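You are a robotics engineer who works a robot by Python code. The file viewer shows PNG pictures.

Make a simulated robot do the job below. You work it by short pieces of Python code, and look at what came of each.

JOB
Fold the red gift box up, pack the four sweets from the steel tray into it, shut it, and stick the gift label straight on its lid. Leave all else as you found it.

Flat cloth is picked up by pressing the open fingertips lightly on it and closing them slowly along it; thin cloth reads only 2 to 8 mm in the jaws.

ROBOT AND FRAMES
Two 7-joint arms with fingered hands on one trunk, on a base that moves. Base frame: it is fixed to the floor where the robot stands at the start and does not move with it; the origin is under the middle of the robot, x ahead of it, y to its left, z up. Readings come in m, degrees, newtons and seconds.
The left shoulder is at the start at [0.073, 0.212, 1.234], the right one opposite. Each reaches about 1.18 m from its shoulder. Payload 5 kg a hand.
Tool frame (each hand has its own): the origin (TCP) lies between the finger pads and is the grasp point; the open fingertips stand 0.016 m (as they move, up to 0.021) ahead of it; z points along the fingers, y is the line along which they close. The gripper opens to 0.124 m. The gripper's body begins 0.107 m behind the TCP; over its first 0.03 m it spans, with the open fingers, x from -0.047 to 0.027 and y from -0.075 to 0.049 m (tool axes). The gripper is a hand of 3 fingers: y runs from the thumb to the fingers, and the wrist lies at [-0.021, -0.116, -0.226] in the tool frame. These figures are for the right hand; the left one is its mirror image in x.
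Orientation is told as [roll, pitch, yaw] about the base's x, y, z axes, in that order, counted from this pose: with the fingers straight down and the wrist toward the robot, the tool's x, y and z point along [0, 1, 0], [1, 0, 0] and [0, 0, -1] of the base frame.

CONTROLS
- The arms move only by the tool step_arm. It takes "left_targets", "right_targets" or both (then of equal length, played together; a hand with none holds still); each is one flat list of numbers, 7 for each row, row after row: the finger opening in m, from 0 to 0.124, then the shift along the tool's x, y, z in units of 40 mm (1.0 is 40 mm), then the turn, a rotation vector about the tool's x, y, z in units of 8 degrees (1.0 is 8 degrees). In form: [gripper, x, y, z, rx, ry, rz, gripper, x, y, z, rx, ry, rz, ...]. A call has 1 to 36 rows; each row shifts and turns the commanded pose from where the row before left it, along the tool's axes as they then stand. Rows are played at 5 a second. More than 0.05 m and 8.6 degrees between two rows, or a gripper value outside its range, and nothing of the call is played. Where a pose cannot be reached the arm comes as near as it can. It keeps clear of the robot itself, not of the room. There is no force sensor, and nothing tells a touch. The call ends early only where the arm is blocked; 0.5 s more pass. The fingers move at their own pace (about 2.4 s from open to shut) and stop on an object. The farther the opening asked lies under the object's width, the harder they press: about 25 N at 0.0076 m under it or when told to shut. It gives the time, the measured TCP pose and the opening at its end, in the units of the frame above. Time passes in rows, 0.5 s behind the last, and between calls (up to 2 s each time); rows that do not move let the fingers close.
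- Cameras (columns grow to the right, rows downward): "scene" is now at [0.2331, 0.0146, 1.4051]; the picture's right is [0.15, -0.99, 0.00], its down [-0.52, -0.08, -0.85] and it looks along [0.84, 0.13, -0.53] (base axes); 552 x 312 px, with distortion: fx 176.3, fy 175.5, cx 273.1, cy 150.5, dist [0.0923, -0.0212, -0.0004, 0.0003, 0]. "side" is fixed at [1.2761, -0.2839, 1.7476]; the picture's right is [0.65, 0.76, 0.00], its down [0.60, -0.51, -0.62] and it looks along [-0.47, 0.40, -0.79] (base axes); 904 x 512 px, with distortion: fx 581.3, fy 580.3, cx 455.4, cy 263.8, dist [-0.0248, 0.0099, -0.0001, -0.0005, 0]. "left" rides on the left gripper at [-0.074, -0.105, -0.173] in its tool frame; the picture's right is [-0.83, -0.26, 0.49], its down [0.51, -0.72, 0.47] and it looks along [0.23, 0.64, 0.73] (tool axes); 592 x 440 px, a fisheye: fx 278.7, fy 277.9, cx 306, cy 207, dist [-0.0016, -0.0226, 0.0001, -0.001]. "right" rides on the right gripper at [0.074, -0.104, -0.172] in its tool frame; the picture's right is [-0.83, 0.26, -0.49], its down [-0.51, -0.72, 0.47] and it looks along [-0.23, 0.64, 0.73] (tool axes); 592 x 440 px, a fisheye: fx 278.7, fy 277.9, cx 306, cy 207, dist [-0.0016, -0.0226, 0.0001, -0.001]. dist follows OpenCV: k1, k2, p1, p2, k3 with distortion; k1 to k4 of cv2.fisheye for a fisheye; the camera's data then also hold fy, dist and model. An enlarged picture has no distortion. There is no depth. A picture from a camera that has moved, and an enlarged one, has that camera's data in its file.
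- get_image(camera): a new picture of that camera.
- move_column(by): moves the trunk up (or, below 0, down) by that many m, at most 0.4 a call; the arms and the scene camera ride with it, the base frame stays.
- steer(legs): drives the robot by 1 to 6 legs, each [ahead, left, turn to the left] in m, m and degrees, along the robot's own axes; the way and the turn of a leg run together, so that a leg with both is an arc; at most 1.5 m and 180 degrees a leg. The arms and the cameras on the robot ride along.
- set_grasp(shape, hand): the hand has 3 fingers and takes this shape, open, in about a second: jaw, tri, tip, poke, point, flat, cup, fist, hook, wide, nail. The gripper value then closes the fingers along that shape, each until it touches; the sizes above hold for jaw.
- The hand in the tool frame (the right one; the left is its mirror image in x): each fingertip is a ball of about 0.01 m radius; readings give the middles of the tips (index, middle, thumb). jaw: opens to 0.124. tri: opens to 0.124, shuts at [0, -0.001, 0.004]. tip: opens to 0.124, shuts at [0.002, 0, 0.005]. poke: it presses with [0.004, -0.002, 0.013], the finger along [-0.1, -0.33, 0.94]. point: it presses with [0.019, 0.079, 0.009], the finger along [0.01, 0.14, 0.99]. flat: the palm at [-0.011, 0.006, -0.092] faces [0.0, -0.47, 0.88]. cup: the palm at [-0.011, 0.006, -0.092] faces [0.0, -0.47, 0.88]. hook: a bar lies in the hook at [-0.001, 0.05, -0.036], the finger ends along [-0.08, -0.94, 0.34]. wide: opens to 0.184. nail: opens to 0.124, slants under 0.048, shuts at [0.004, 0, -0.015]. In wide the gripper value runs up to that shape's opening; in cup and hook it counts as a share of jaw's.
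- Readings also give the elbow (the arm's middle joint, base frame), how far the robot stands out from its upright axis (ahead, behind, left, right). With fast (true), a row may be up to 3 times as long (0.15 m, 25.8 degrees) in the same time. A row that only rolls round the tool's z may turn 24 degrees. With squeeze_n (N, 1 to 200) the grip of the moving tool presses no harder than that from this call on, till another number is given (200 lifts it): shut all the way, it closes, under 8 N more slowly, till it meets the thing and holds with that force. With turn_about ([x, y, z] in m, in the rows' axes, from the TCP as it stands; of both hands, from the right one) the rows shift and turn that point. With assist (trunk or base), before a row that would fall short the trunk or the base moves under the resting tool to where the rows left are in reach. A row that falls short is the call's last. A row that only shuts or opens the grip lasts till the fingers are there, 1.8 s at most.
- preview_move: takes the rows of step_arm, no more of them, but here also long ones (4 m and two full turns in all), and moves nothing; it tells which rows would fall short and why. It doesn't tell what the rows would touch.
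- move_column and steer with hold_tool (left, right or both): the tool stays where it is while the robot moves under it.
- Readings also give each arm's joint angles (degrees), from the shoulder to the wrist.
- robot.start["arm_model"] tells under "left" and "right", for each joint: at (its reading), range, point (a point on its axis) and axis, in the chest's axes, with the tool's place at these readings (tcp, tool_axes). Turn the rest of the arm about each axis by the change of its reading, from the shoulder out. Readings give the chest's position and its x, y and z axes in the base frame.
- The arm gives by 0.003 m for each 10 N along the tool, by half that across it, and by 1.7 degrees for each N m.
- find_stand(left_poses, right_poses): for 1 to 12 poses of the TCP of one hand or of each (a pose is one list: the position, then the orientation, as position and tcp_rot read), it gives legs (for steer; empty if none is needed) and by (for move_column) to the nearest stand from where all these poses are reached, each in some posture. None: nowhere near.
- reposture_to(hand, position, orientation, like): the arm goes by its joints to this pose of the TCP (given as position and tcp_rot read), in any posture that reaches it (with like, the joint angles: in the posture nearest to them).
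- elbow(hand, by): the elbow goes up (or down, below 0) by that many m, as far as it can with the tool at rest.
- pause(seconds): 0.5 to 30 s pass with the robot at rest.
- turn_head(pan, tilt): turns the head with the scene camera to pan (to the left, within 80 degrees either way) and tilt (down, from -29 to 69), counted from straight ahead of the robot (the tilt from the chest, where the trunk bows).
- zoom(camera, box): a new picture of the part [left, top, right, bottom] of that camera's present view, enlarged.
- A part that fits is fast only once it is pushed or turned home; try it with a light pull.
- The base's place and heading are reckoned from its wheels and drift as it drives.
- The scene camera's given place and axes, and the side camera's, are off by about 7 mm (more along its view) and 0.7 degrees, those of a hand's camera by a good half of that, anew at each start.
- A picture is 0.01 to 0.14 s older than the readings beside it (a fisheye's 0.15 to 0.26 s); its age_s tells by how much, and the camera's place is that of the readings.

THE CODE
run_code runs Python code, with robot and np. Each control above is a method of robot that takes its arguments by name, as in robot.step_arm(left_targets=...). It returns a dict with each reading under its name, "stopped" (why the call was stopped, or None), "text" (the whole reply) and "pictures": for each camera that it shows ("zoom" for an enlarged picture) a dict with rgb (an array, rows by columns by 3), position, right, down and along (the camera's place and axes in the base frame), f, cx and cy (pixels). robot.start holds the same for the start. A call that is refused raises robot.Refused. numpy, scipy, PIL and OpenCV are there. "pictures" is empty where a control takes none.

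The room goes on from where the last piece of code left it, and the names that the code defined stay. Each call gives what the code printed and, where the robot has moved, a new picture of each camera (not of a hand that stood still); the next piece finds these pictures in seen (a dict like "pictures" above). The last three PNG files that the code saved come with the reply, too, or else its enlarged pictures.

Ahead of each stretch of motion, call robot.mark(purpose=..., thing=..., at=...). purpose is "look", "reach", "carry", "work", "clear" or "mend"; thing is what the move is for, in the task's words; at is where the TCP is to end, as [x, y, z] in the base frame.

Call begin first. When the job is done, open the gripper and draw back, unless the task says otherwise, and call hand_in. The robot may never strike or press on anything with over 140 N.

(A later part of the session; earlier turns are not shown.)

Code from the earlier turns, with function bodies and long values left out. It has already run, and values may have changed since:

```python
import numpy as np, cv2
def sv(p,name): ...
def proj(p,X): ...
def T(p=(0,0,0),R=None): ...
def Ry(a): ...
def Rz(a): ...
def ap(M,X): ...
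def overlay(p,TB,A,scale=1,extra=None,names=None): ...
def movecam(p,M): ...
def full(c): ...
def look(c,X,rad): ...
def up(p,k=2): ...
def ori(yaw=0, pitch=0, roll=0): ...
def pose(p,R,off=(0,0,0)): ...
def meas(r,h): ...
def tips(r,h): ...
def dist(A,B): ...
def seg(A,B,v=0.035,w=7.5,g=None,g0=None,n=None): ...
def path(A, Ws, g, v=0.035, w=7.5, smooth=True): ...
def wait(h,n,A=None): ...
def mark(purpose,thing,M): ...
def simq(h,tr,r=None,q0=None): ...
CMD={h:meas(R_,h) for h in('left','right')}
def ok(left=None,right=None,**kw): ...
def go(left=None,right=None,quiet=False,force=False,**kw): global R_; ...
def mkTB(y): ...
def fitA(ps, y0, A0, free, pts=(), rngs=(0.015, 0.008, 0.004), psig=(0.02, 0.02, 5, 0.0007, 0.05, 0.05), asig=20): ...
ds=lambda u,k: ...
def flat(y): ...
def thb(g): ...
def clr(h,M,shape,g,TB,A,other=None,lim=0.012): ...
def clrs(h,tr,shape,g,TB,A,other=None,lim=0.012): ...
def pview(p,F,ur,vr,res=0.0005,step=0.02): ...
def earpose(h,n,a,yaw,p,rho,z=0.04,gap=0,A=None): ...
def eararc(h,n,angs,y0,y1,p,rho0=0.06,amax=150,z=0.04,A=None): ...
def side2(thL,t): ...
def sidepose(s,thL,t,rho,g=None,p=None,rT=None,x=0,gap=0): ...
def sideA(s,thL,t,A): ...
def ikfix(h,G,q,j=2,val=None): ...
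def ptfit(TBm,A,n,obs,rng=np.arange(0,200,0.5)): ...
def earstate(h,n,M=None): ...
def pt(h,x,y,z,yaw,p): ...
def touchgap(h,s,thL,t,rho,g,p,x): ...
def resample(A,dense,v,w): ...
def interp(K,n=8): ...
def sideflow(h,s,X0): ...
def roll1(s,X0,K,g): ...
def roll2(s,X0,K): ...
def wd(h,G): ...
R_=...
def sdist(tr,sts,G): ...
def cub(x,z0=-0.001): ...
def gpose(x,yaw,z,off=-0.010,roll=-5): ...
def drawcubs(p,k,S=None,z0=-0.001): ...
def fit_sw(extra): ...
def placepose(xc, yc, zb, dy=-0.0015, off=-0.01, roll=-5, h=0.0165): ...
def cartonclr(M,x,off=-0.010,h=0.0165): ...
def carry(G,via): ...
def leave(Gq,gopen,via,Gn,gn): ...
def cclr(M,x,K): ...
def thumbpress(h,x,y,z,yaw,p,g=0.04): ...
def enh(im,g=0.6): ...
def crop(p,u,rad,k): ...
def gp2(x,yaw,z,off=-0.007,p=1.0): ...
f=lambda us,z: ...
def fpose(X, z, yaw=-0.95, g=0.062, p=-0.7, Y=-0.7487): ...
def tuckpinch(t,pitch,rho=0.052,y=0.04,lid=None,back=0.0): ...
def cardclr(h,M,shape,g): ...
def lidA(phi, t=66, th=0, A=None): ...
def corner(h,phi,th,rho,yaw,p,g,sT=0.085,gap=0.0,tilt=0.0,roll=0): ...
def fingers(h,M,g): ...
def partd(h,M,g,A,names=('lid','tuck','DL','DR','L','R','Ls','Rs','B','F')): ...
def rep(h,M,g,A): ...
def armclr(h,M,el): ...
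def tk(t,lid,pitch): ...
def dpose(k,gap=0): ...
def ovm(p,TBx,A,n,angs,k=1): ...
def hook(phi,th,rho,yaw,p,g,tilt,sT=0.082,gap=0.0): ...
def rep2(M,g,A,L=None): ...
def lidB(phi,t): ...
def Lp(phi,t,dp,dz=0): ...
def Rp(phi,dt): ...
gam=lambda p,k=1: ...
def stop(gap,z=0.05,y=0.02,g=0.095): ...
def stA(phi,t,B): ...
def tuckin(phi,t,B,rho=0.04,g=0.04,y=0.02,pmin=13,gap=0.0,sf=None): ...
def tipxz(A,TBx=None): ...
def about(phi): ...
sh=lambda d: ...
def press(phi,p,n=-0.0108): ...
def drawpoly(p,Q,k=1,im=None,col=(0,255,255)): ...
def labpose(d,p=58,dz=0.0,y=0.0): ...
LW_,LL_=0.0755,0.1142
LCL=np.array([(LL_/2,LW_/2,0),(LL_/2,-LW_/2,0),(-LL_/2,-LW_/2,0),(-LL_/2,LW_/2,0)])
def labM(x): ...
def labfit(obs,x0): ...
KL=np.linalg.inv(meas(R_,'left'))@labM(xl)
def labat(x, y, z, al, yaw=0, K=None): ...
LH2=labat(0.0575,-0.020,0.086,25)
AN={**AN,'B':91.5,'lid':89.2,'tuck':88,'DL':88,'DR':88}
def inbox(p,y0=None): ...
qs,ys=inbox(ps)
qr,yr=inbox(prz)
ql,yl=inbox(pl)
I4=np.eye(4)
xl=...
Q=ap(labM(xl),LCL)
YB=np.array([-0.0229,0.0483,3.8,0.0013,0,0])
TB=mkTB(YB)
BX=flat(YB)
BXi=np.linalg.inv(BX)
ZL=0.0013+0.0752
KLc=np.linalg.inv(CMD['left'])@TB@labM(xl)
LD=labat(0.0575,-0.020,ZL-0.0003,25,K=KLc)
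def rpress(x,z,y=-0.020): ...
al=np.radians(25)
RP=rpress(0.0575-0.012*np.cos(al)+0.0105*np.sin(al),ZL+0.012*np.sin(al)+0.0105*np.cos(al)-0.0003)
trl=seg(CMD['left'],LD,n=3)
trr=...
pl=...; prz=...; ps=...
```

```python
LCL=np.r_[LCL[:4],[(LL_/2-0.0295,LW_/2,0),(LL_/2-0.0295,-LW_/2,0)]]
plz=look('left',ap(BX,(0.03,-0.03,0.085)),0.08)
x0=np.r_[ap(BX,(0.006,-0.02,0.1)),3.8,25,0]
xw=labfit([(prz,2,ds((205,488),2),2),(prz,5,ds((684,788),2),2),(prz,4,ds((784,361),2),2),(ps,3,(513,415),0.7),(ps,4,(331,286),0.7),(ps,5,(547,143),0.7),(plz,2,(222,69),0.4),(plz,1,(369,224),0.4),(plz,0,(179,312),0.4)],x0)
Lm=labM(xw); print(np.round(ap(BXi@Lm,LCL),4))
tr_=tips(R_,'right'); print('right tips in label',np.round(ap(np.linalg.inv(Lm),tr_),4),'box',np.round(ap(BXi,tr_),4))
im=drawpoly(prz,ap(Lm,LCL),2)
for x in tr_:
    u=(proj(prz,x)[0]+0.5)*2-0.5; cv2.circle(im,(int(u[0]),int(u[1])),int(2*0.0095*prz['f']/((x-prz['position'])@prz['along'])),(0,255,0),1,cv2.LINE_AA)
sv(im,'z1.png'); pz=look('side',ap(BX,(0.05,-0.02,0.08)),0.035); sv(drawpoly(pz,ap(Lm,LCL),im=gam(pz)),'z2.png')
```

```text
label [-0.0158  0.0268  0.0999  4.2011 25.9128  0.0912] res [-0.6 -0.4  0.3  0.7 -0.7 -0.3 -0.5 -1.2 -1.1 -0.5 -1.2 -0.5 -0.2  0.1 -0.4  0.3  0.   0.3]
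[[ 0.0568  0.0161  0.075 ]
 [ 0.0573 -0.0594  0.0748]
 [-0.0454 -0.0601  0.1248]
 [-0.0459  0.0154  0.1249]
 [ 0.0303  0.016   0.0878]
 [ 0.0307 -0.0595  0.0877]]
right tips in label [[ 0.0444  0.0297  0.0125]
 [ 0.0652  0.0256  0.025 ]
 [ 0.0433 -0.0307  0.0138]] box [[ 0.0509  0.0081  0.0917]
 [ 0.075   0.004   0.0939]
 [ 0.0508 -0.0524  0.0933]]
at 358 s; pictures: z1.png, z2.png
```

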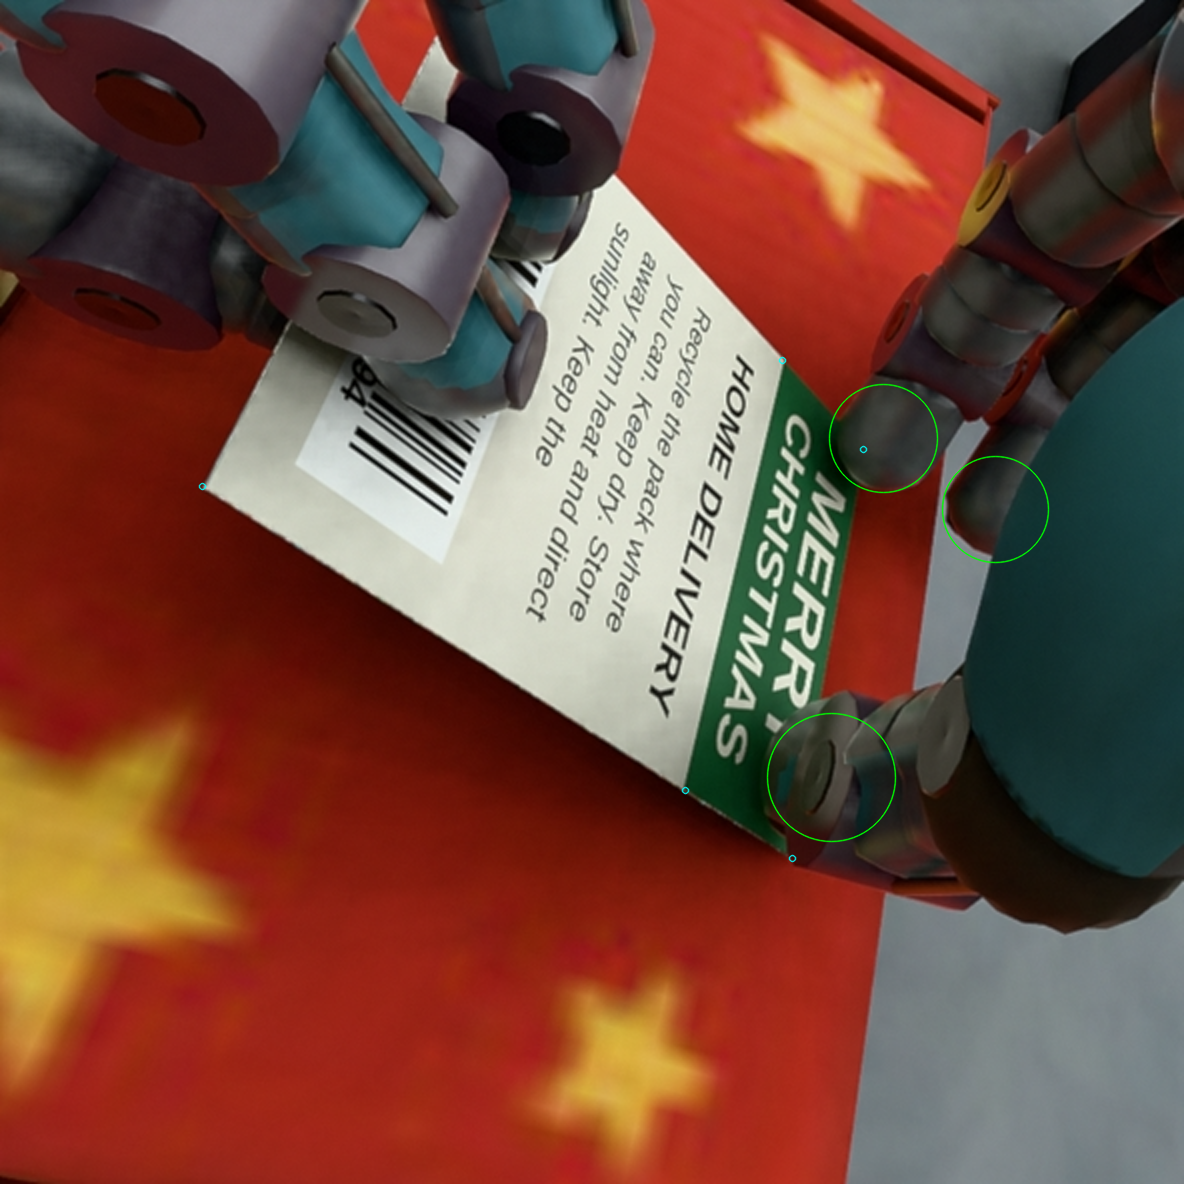

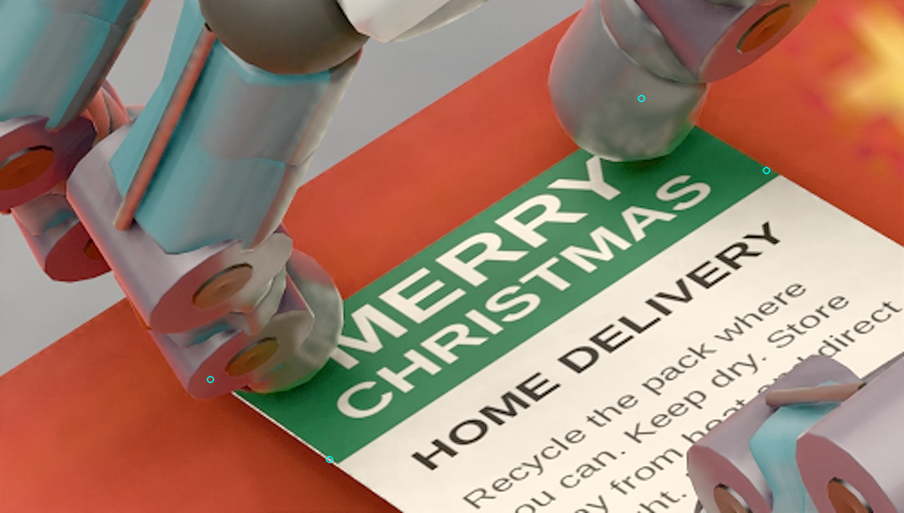

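```python
L0=CMD['left'].copy(); R0_=CMD['right'].copy(); th0=ap(L0,thb(0.0))
def lrel(dx,dz,g): 
    M=L0.copy(); M[:3,3]+=th0+BX[:3,:3]@np.array([dx,0,dz])-ap(L0,thb(g)); return (M,g)
trl=wait('left',2)+[lrel(-0.001,-0.002,0.012),lrel(-0.003,-0.006,0.02),lrel(-0.010,-0.010,0.02),lrel(-0.019,-0.013,0.02),lrel(-0.029,-0.015,0.02),lrel(-0.041,-0.015,0.02),lrel(-0.058,-0.010,0.02)]
dzs=[0.002,0.0035,0.0042,0.005,0.0056,0.0062,0.007,0.008,0.009]
trr=[(T((0,0,-d))@R0_,None) for d in dzs]
for M,g in trl[2:]: print(np.round(ap(BXi@M,thb(g)),4),clr('left',M,'jaw',g,TB,AN,lim=0.03))
if ok(trl,trr):
    mark('work','gift label',trr[-1][0]); r=go(trl,trr)
    ps=look('side',ap(BX,(0.0,-0.02,0.075)),0.08); prz=look('right',ap(BX,(0.0,-0.02,0.075)),0.09)
    sv(up(prz,2),'z1.png'); sv(ps,'z2.png'); sv(gam(look('left',ap(BX,(0.0,-0.03,0.08)),0.08)),'z3.png')
```

```text
[-0.041  -0.0229  0.1075] {'F/thumb': 20, 'F/thumbtip': 21, 'lid/thumb': 19, 'lid/thumbtip': 19, 'tuck/thumb': 20, 'tuck/thumbtip': 21}
[-0.043  -0.0229  0.1035] {'F/thumb': 16, 'F/thumbtip': 16, 'lid/thumb': 15, 'lid/thumbtip': 15, 'tuck/thumb': 16, 'tuck/thumbtip': 17}
[-0.05   -0.0229  0.0995] {'F/thumb': 11, 'F/thumbtip': 11, 'lid/thumb': 11, 'lid/thumbtip': 11, 'tuck/thumb': 12, 'tuck/thumbtip': 12}
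[-0.059  -0.0229  0.0965] {'F/thumb': 9, 'F/thumbtip': 9, 'lid/thumb': 11, 'lid/thumbtip': 10, 'tuck/thumb': 12, 'tuck/thumbtip': 11}
[-0.069  -0.0229  0.0945] {'F/thumb': 12, 'F/thumbtip': 8, 'lid/thumb': 17, 'lid/thumbtip': 9, 'tuck/thumb': 16, 'tuck/thumbtip': 10}
[-0.081  -0.0229  0.0945] {'F/thumb': 22, 'F/thumbtip': 10, 'lid/thumb': 27, 'lid/thumbtip': 11, 'tuck/thumb': 26, 'tuck/thumbtip': 11}
[-0.098  -0.0229  0.0995] {'F/thumbtip': 20, 'lid/thumbtip': 24, 'tuck/thumbtip': 24}
left tcp [-0.1135  0.0211  0.1185] err mm [ 1.7  1.4 -1.5] rot err [ 0.4 -0.1  0.1] w 0.0193 q [-0.2, 16.0, -40.5, 113.0, -102.1, -47.9, 98.9] elbow [-0.7   0.32  0.08]
    tips(tool) [[-0.0091, 0.02, 0.0047], [0.0159, 0.0199, 0.0056], [-0.0009, -0.0213, 0.0037]] W [[-0.1014, 0.0132, 0.1357], [-0.1027, 0.0381, 0.135], [-0.1173, 0.0196, 0.0972]]
right tcp [0.0338 0.0332 0.0928] err mm [0.5 0.9 5.5] rot err [ 0.1  0.  -0.2] w 0.0414 q [74.6, 32.2, -81.9, 88.4, 86.3, -49.0, -37.5] elbow [-0.24 -0.43  0.38]
    tips(tool) [[0.0096, 0.0296, 0.005], [-0.0158, 0.0284, 0.0048], [0.0008, -0.0319, 0.0031]] W [[0.0273, 0.0636, 0.0873], [0.0524, 0.0602, 0.0901], [0.0307, 0.0015, 0.089]]
at 361 s; pictures: scene, right, left, side, z1.png, z2.png, z3.png
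```

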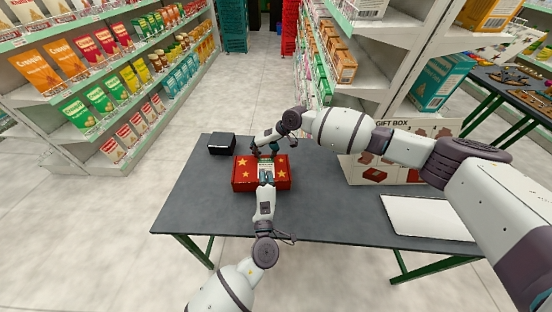

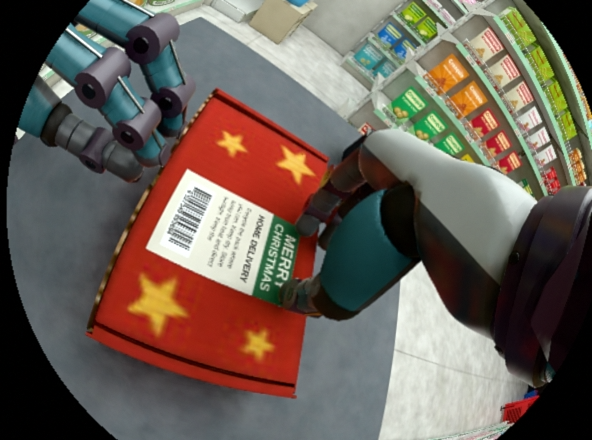

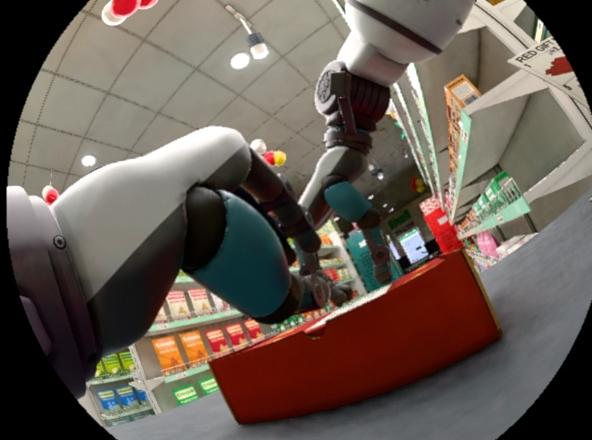

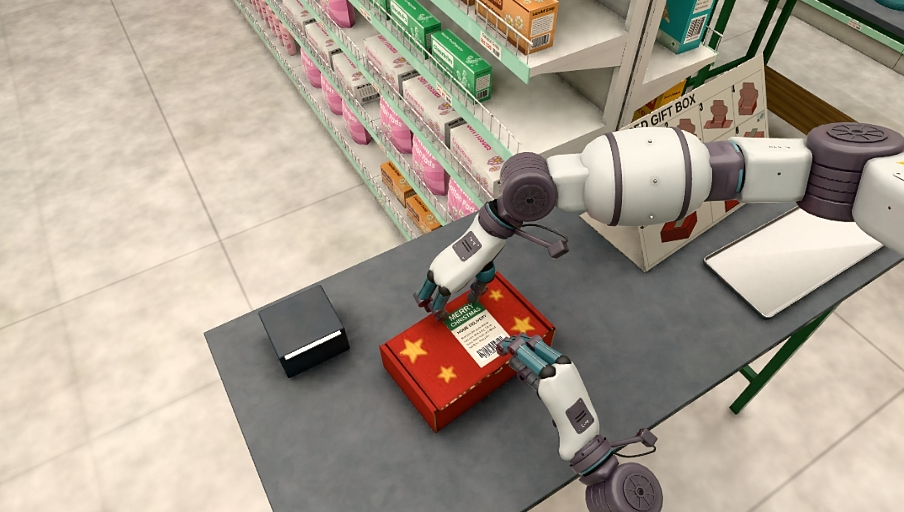

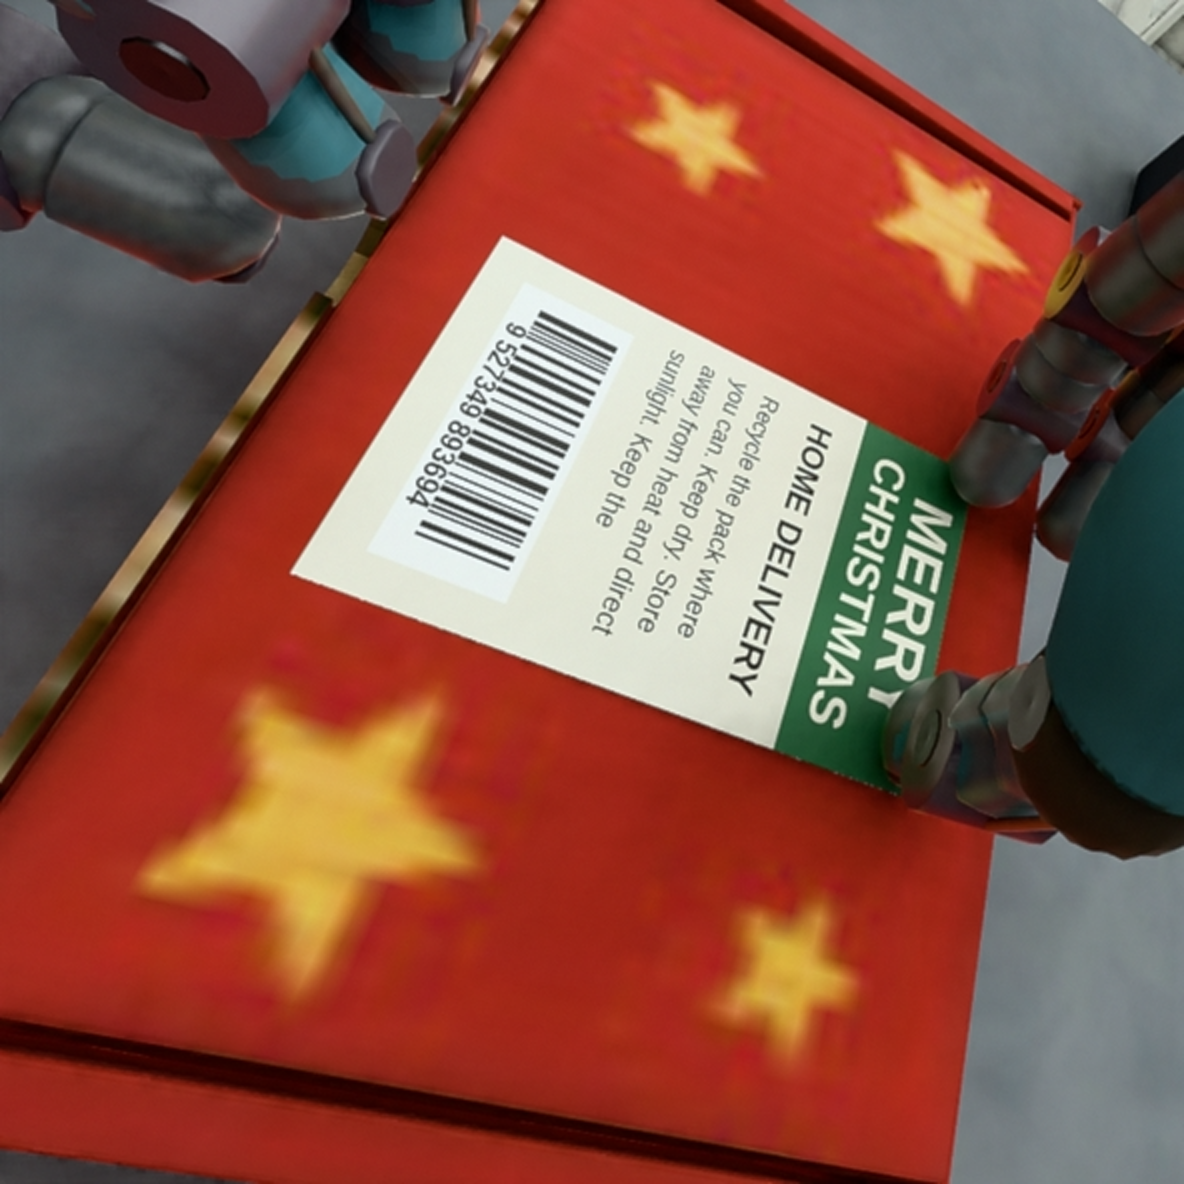

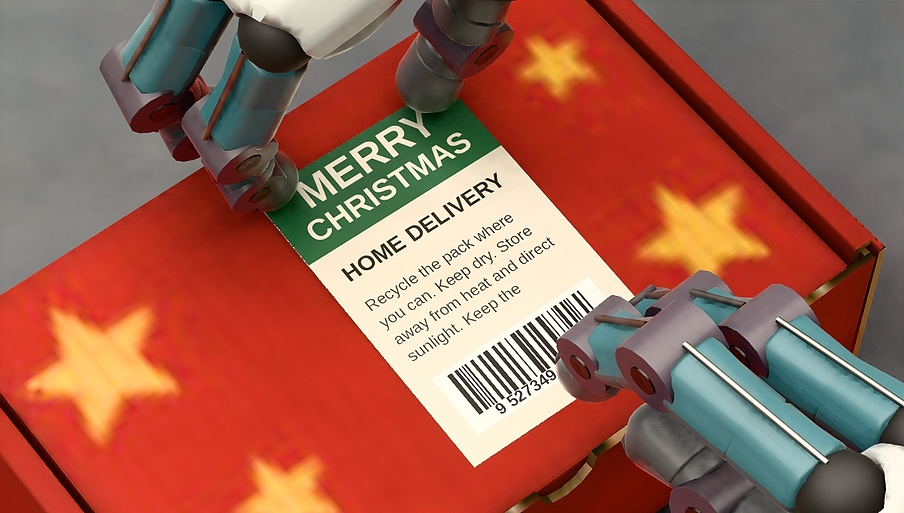

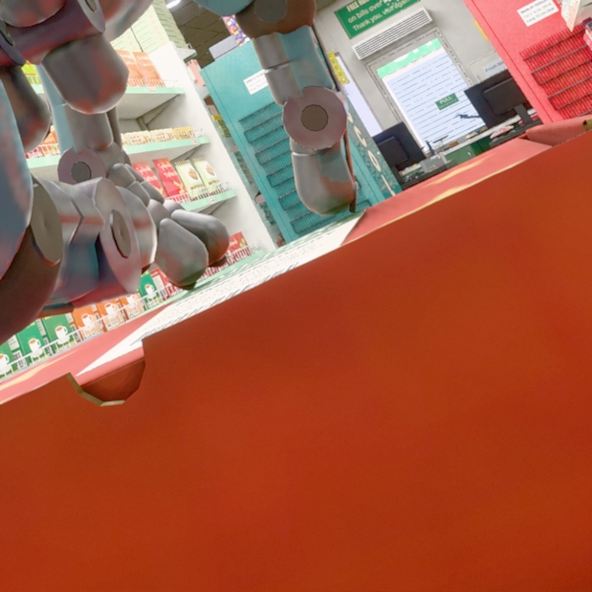

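```python
prf=look('right',ap(BX,(0.0,-0.02,0.075)),0.14); psf=look('side',(-0.02,0.04,0.06),0.15)
qs_,ys=inbox(psf); qr_,yr=inbox(full('right'))
qr=movecam(prz,np.linalg.inv(mkTB(yr))); qs=movecam(ps,np.linalg.inv(mkTB(ys)))
xl=labfit([(qr,2,ds((291,574),2),2),(qr,3,ds((503,237),2),2),(qr,5,ds((775,749),2),2),(qr,4,ds((868,420),2),2),(qs,3,(474,467),1),(qs,4,(308,265),1),(qs,5,(502,145),1)],np.array([0,-0.02,0.075,0,0,0]))
print(np.round(ap(labM(xl),LCL),4))
pv=pview(qs_,T((0,0,0.0745),Rz(-90)@np.diag([1.,-1,-1])),(-0.14,0.14),(-0.09,0.09),res=0.0003,step=0.02); sv(pv,'z1.png')
sv(gam(look('scene',ap(BX,(-0.07,-0.11,0.07)),0.04),2),'z2.png'); sv(gam(look('side',ap(BX,(-0.07,0.11,0.07)),0.035)),'z3.png')
```

```text
pose [-0.0236  0.0479  3.637   0.0019  0.0591 -0.0904] n [181] med 0.46 {}
pose [-0.0234  0.0493  3.6415  0.0012  0.0081  0.0647] n [168] med 0.58 {}
label [-0.0014 -0.0192  0.0727 -1.2258 -2.5019  0.4772] res [-0.9 -0.3 -1.2 -0.2 -0.3  0.   0.2  0.7 -1.2 -0.8 -1.4 -1.  -2.4 -0.7]
[[ 0.0564  0.0173  0.0755]
 [ 0.0548 -0.0582  0.0749]
 [-0.0592 -0.0557  0.0699]
 [-0.0576  0.0197  0.0705]
 [ 0.027   0.0179  0.0742]
 [ 0.0254 -0.0576  0.0736]]
at 361 s; pictures: z1.png, z2.png, z3.png
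```

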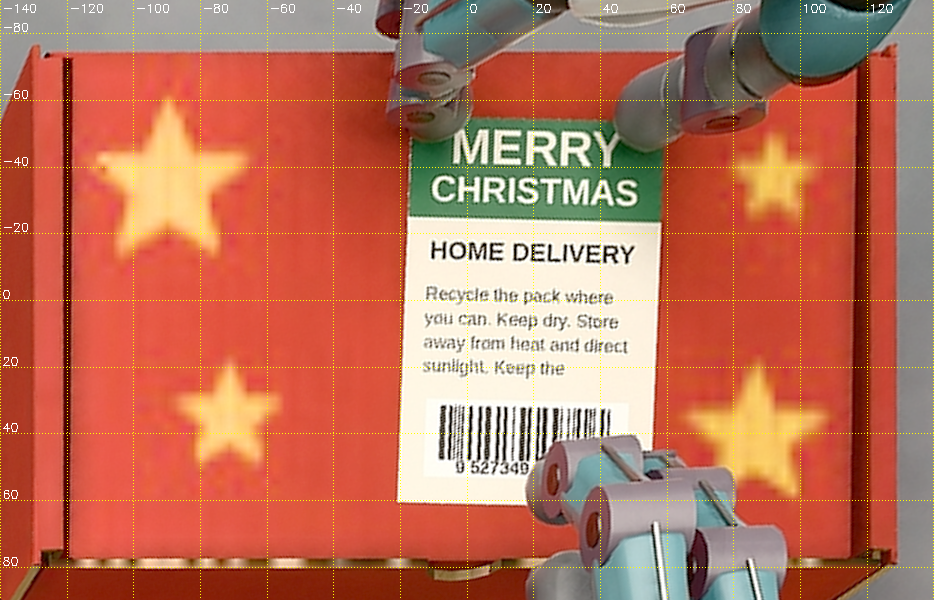

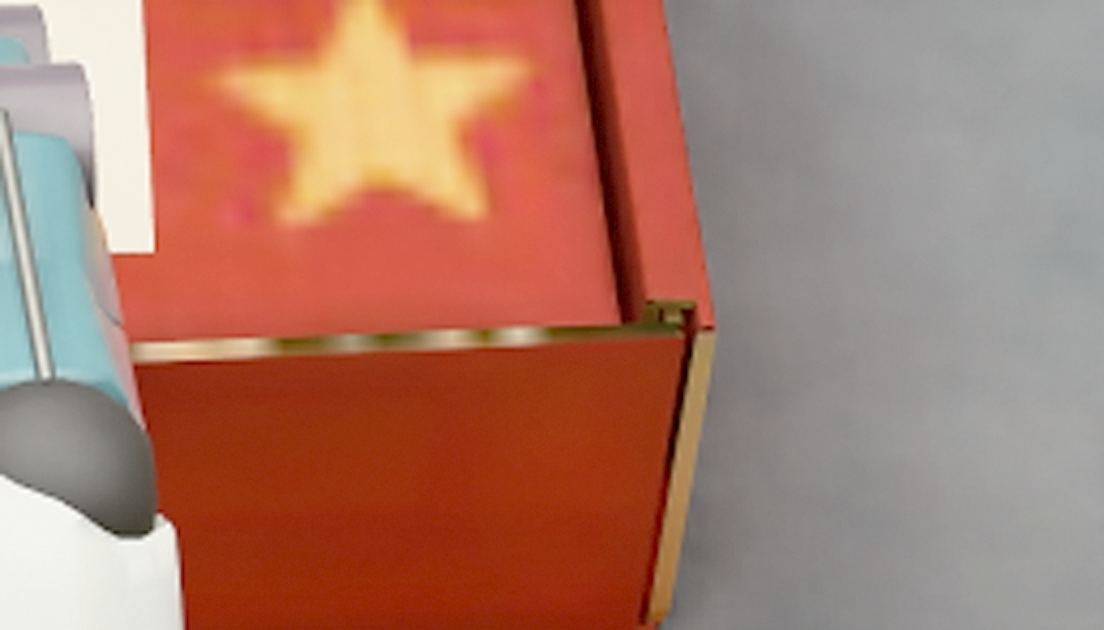

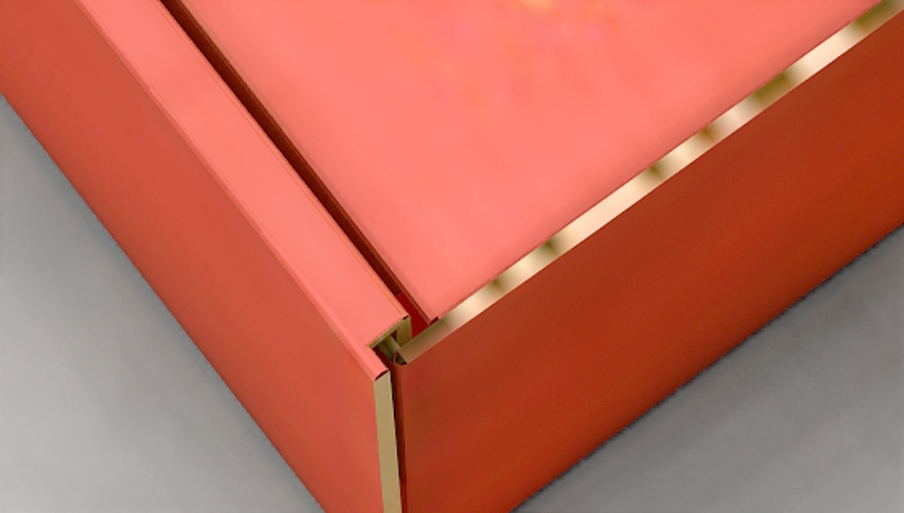

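```python
R1=CMD['right'].copy()
def rub(dx,lift=0.0025): return sh((-dx,0,lift-0.04*dx))@R1
trr=[(rub(0.002,0.002),None),(rub(0.008),None),(rub(0.015),None)]
LE=pose((-0.13,0.31,0.16),ori(-5,45))
trl=path(CMD['left'],[sh((-0.02,0.02,0.025))@CMD['left'],pose((-0.14,0.17,0.17),ori(0,56)),LE],0.09,v=0.036)
trl=[(M,0.02+0.07*min(1,max(0,(i-1)/5))) for i,(M,_) in enumerate(trl)]
trr=wait('right',len(trl)-3)+trr
clrs('left',trl,'jaw',0.02,TB,AN,other=('right',CMD['right'],'jaw',0.04),lim=0.015); print(len(trl),round(wd('left',LE),2))
if ok(trl,trr):
    mark('work','gift label',trr[-1][0]); r=go(trl,trr)
    psf=look('side',(-0.02,0.04,0.06),0.15); qs_,ys=inbox(psf)
    sv(pview(qs_,T((0,0,0.0745),Rz(-90)@np.diag([1.,-1,-1])),(-0.14,0.14),(-0.09,0.09),res=0.0003,step=0.02),'z1.png')
```

```text
9 0.44
left tcp [-0.1309  0.3104  0.1575] err mm [-0.9  0.4 -2.5] rot err [ 0.1 -0.  -0. ] w 0.0862 q [-15.3, 57.6, -10.1, 132.0, -38.7, -33.7, 85.7] elbow [-0.73  0.6   0.3 ]
    tips(tool) [[-0.009, 0.0516, 0.005], [0.0144, 0.0517, 0.0043], [-0.0007, -0.0541, 0.0042]] W [[-0.0919, 0.2979, 0.1904], [-0.0902, 0.3213, 0.191], [-0.1661, 0.3129, 0.1162]]
right tcp [0.0193 0.0331 0.092 ] err mm [0.9 1.8 2.8] rot err [-0.1 -0.2  0. ] w 0.0376 q [74.1, 33.3, -82.3, 91.0, 84.8, -48.5, -35.8] elbow [-0.25 -0.44  0.37]
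    tips(tool) [[0.0089, 0.0272, 0.0056], [-0.0158, 0.0284, 0.0048], [-0.0016, -0.0292, 0.0026]] W [[0.0133, 0.061, 0.0858], [0.0378, 0.0601, 0.0893], [0.0189, 0.0039, 0.0891]]
pose [-0.0237  0.0479  3.5926  0.002   0.0863 -0.1082] n [171] med 0.41 {}
at 364 s; pictures: scene, right, left, side, z1.png
```

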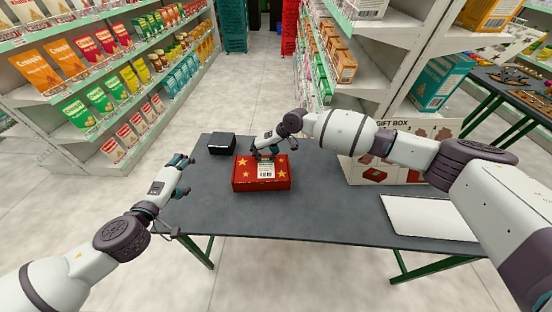

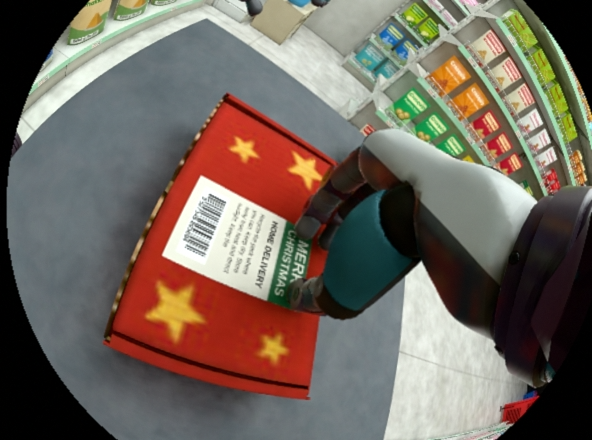

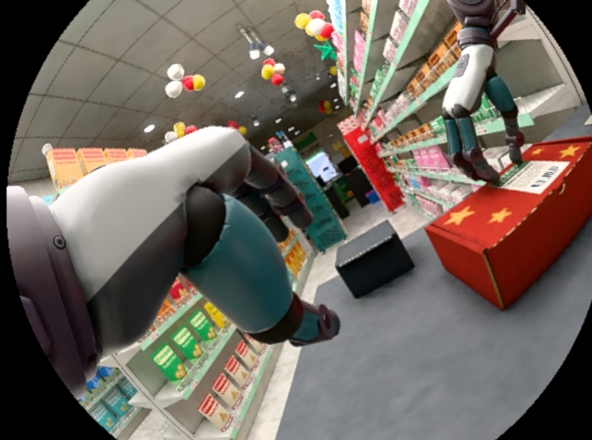

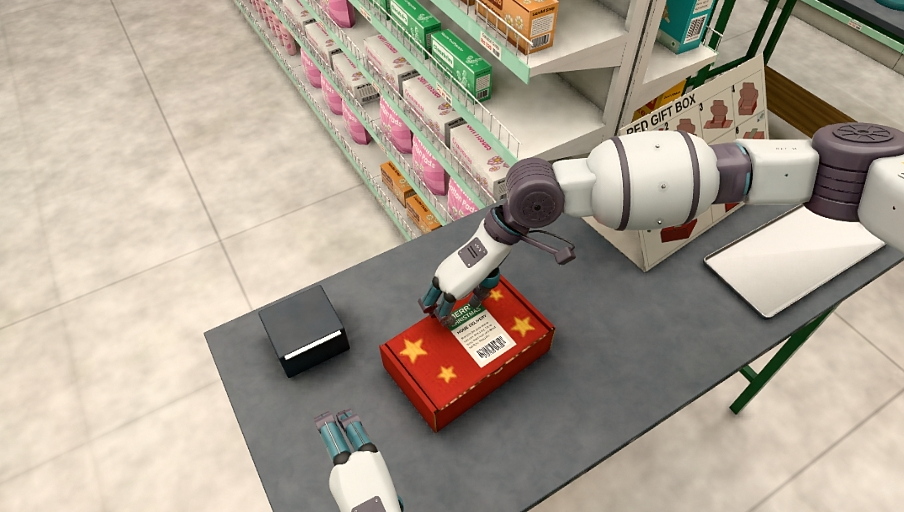

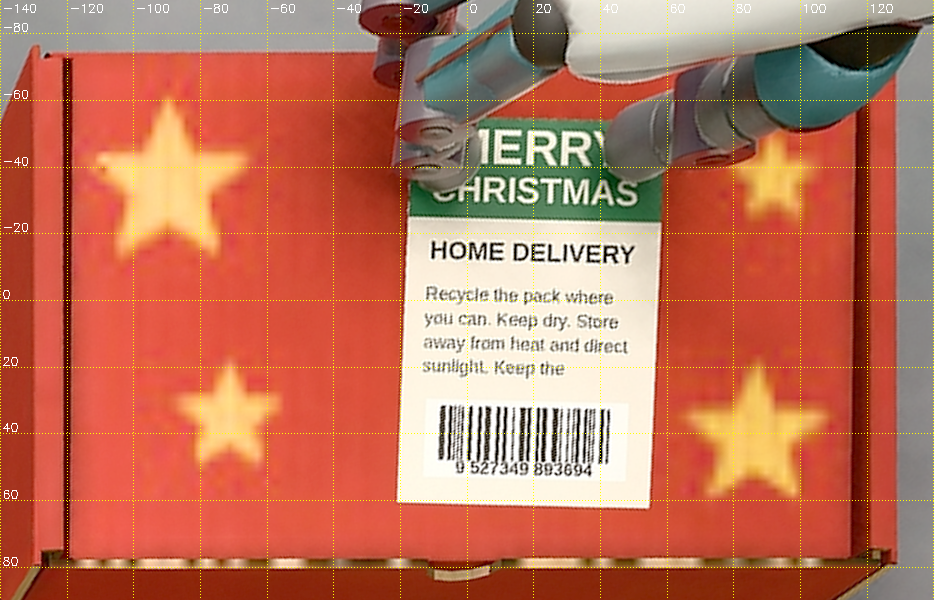

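```python
trr=[(rub(d),None) for d in (0.028,0.044,0.060,0.076,0.090,0.098)]
trr+=[(rub(0.098,0.003),0.026),(rub(0.094,0.003),0.010)]+[(rub(d,0.003),0.010) for d in (0.080,0.062,0.044,0.026,0.010,0.002)]
upR=sh((0,0,0.018))@trr[-1][0]
RE=pose((-0.10,-0.21,0.165),ori(28,32))
out=[(sh((0,0,0.006))@trr[-1][0],0.010),(upR,0.012)]+path(upR,[sh((-0.01,-0.03,0.05))@upR,pose((-0.05,-0.13,0.175),ori(52,20)),RE],0.09,v=0.036)
out=[(M,0.010+0.08*min(1,max(0,(i-1)/7))) for i,(M,_) in enumerate(out)]
print(len(trr),len(out),round(wd('right',RE),2),[cardclr('right',M,'jaw',0.09)[1] for M,_ in out])
print([armclr('right',M,el) for (M,_),(q,e,el) in zip(out,simq('right',out))])
if ok(None,trr+out):
    mark('work','gift label',trr[-1][0]); r=go(None,trr+out[:2])
    mark('clear','gift box',RE); r=go(None,out[2:])
    psf=look('side',(-0.02,0.04,0.06),0.15); qs_,ys=inbox(psf)
    sv(pview(qs_,T((0,0,0.0735),Rz(-90)@np.diag([1.,-1,-1])),(-0.14,0.14),(-0.09,0.09),res=0.0003,step=0.02),'z1.png')
    sv(gam(look('scene',(-0.02,0.04,0.05),0.12),2),'z2.png'); sv(gam(psf),'z3.png')
```

```text
14 12 0.46 [231, 234, 228, 209, 193, 187, 189, 190, 193, 185, 179, 168]
[(163, 260), (166, 268), (169, 293), (170, 302), (178, 300), (181, 294), (186, 289), (199, 283), (218, 276), (241, 265), (264, 250), (285, 235)]
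right tcp [0.0307 0.0325 0.1074] err mm [-0.7  0.3 -0.8] rot err [0.  0.  0.1] w 0.0108 q [75.9, 32.8, -82.2, 89.9, 86.8, -49.5, -36.5] elbow [-0.24 -0.44  0.38]
    tips(tool) [[0.0089, 0.0139, 0.0048], [-0.0159, 0.014, 0.0052], [0.0004, -0.0154, 0.0027]] W [[0.0235, 0.0471, 0.1019], [0.0481, 0.0452, 0.104], [0.0294, 0.0172, 0.1044]]
right tcp [-0.1017 -0.2082  0.1609] err mm [-1.7  1.8 -4.1] rot err [ 0.1 -0.   0. ] w 0.0877 q [30.8, 73.8, -53.6, 130.8, -10.6, -27.8, 76.1] elbow [-0.55 -0.67  0.41]
    tips(tool) [[0.0091, 0.0535, 0.005], [-0.0148, 0.0544, 0.0052], [0.0003, -0.0557, 0.0032]] W [[-0.0637, -0.1776, 0.1851], [-0.0517, -0.1983, 0.1853], [-0.1421, -0.2292, 0.1286]]
pose [-0.0237  0.0479  3.6195  0.0021  0.0743 -0.1337] n [221] med 0.6 {}
at 370 s; pictures: scene, right, left, side, z1.png, z2.png, z3.png
```

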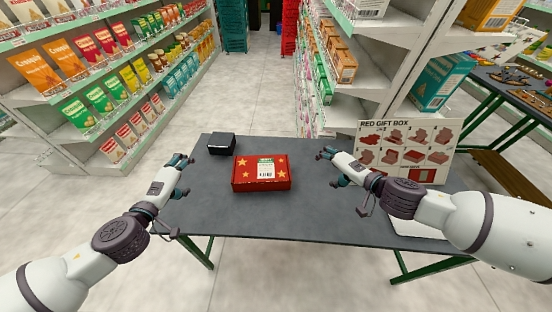

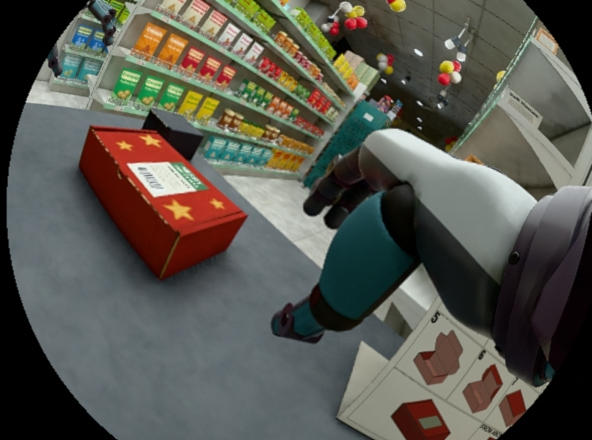

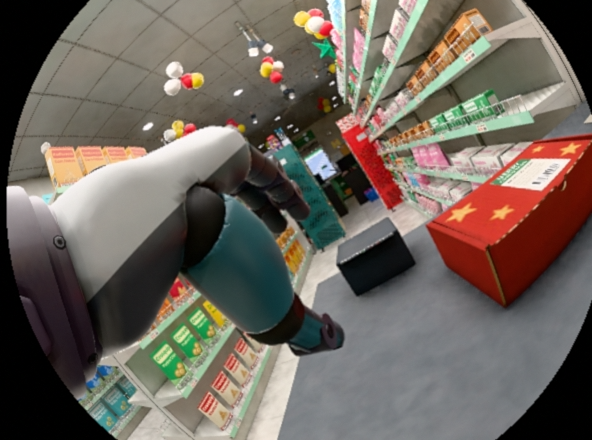

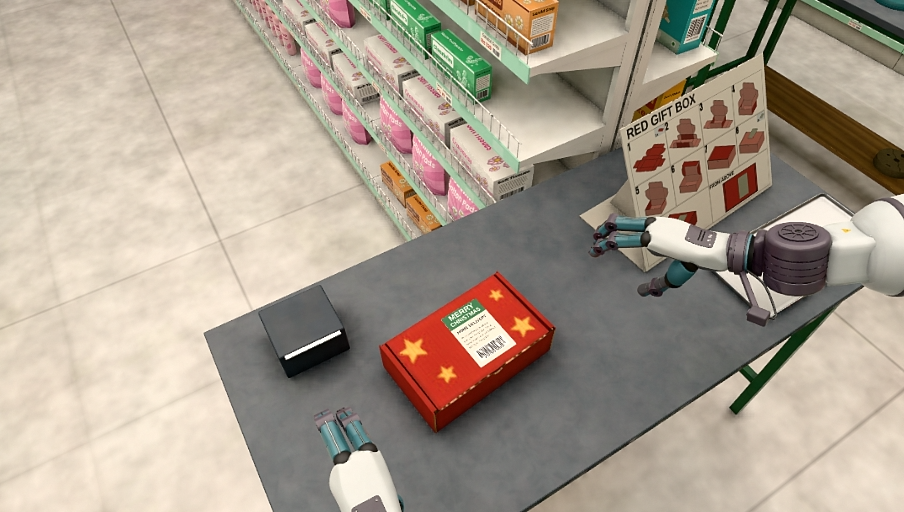

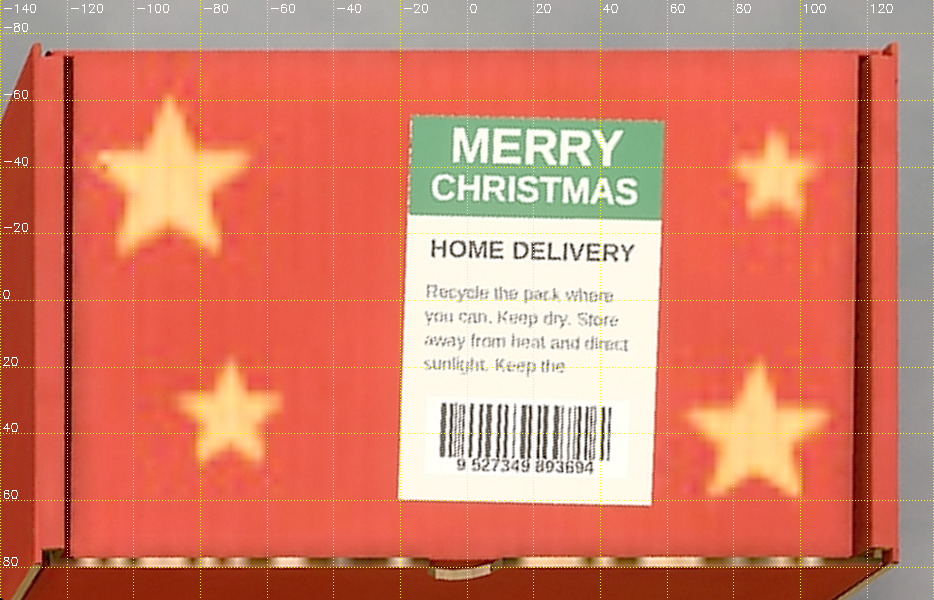

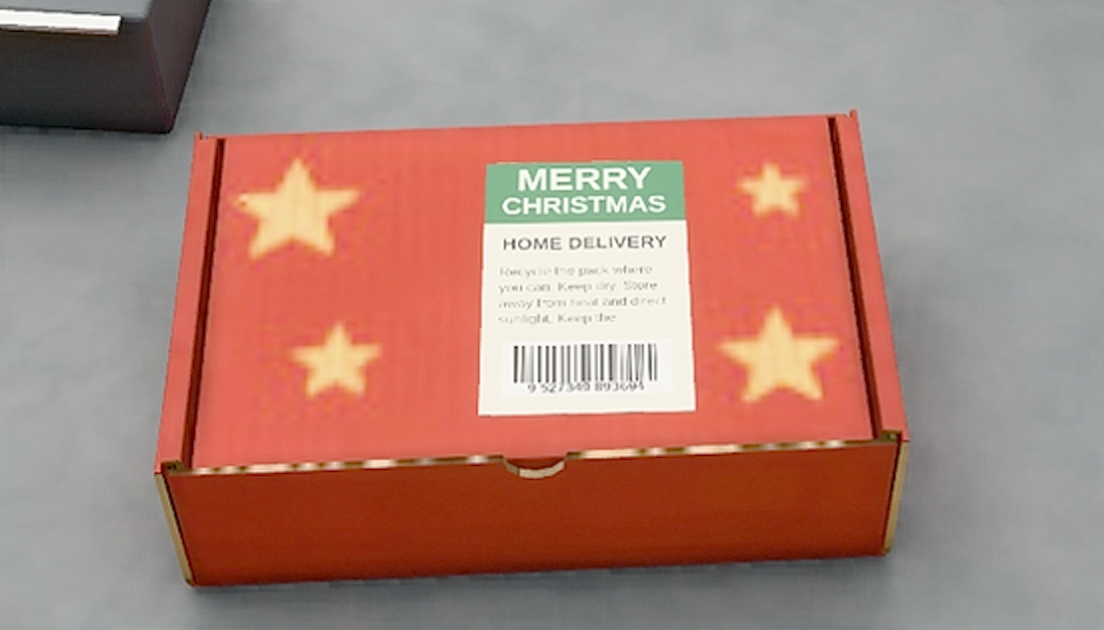

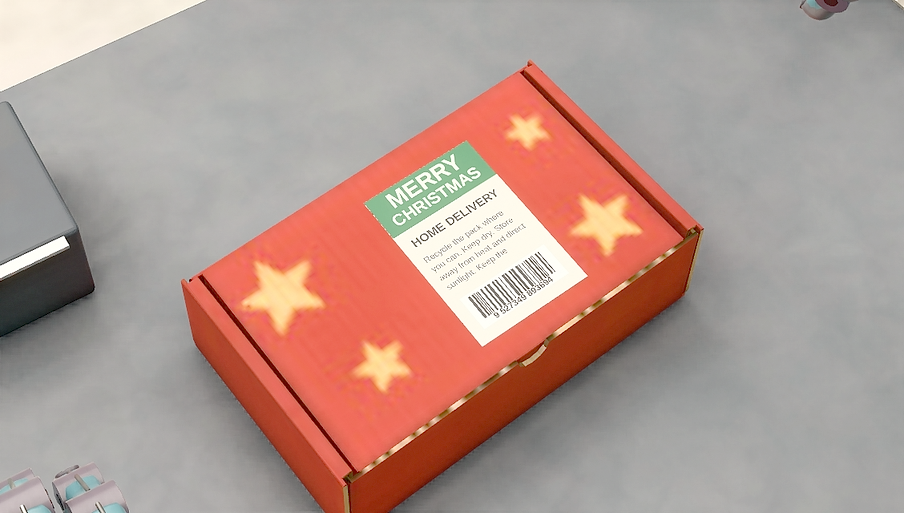

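```python
a0=robot.start['pictures']['side']['rgb'].astype(np.uint8); a1=robot.get_image(camera='side')['pictures']['side']['rgb'].astype(np.uint8)
sv(np.concatenate([a0,a1,cv2.addWeighted(a0,0.5,a1,0.5,0)],0),'z1.png')
pz=look('right',ap(BX,(0,-0.02,0.07)),0.14); q2,y2=inbox(full('right')); q2=movecam(pz,np.linalg.inv(mkTB(y2)))
Fl=T((0,0,0.0725),Ry(-2.2))
sv(pview(q2,Fl@T(R=Rz(-90)@np.diag([1.,-1,-1])),(-0.14,0.14),(-0.09,0.09),res=0.0003,step=0.02),'z2.png')
c=np.array([(411,115),(665,121),(651,506),(398,498)],float)
print('label edges vs box, deg:',[round(float(np.degrees(np.arctan2(*(c[j]-c[i])[::-1]))-o),1) for i,j,o in ((0,1,0),(3,2,0),(0,3,90),(1,2,90))])
```

```text
pose [-0.0218  0.0505  3.8941  0.0014 -0.0785  0.288 ] n [244] med 0.39 {}
label edges vs box, deg: [1.4, 1.8, 1.9, 2.1]
at 370 s; pictures: z1.png, z2.png
```

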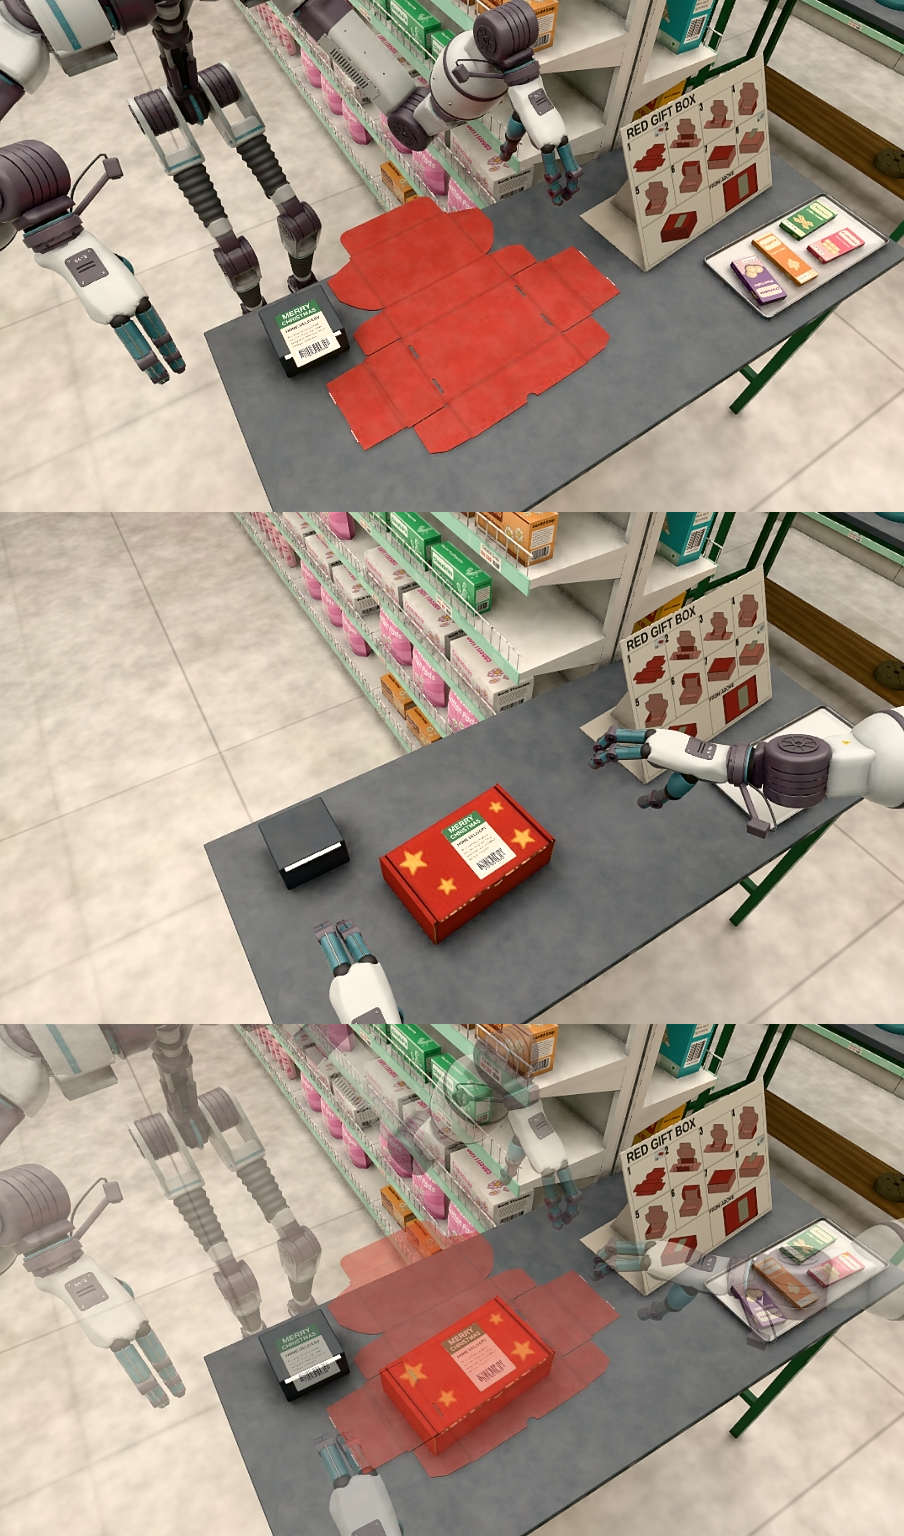

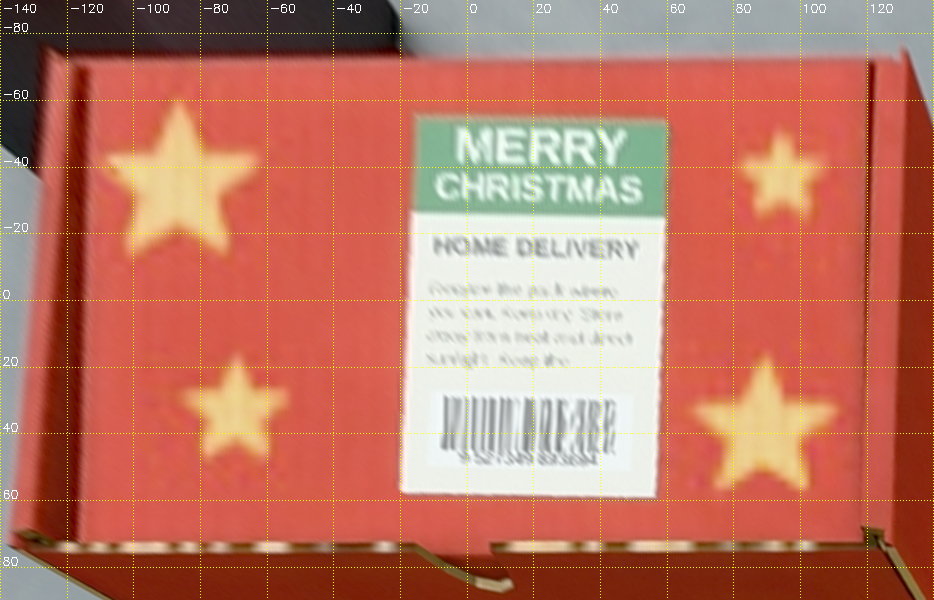

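Request:
hand_in()

```text
Handed in.
```

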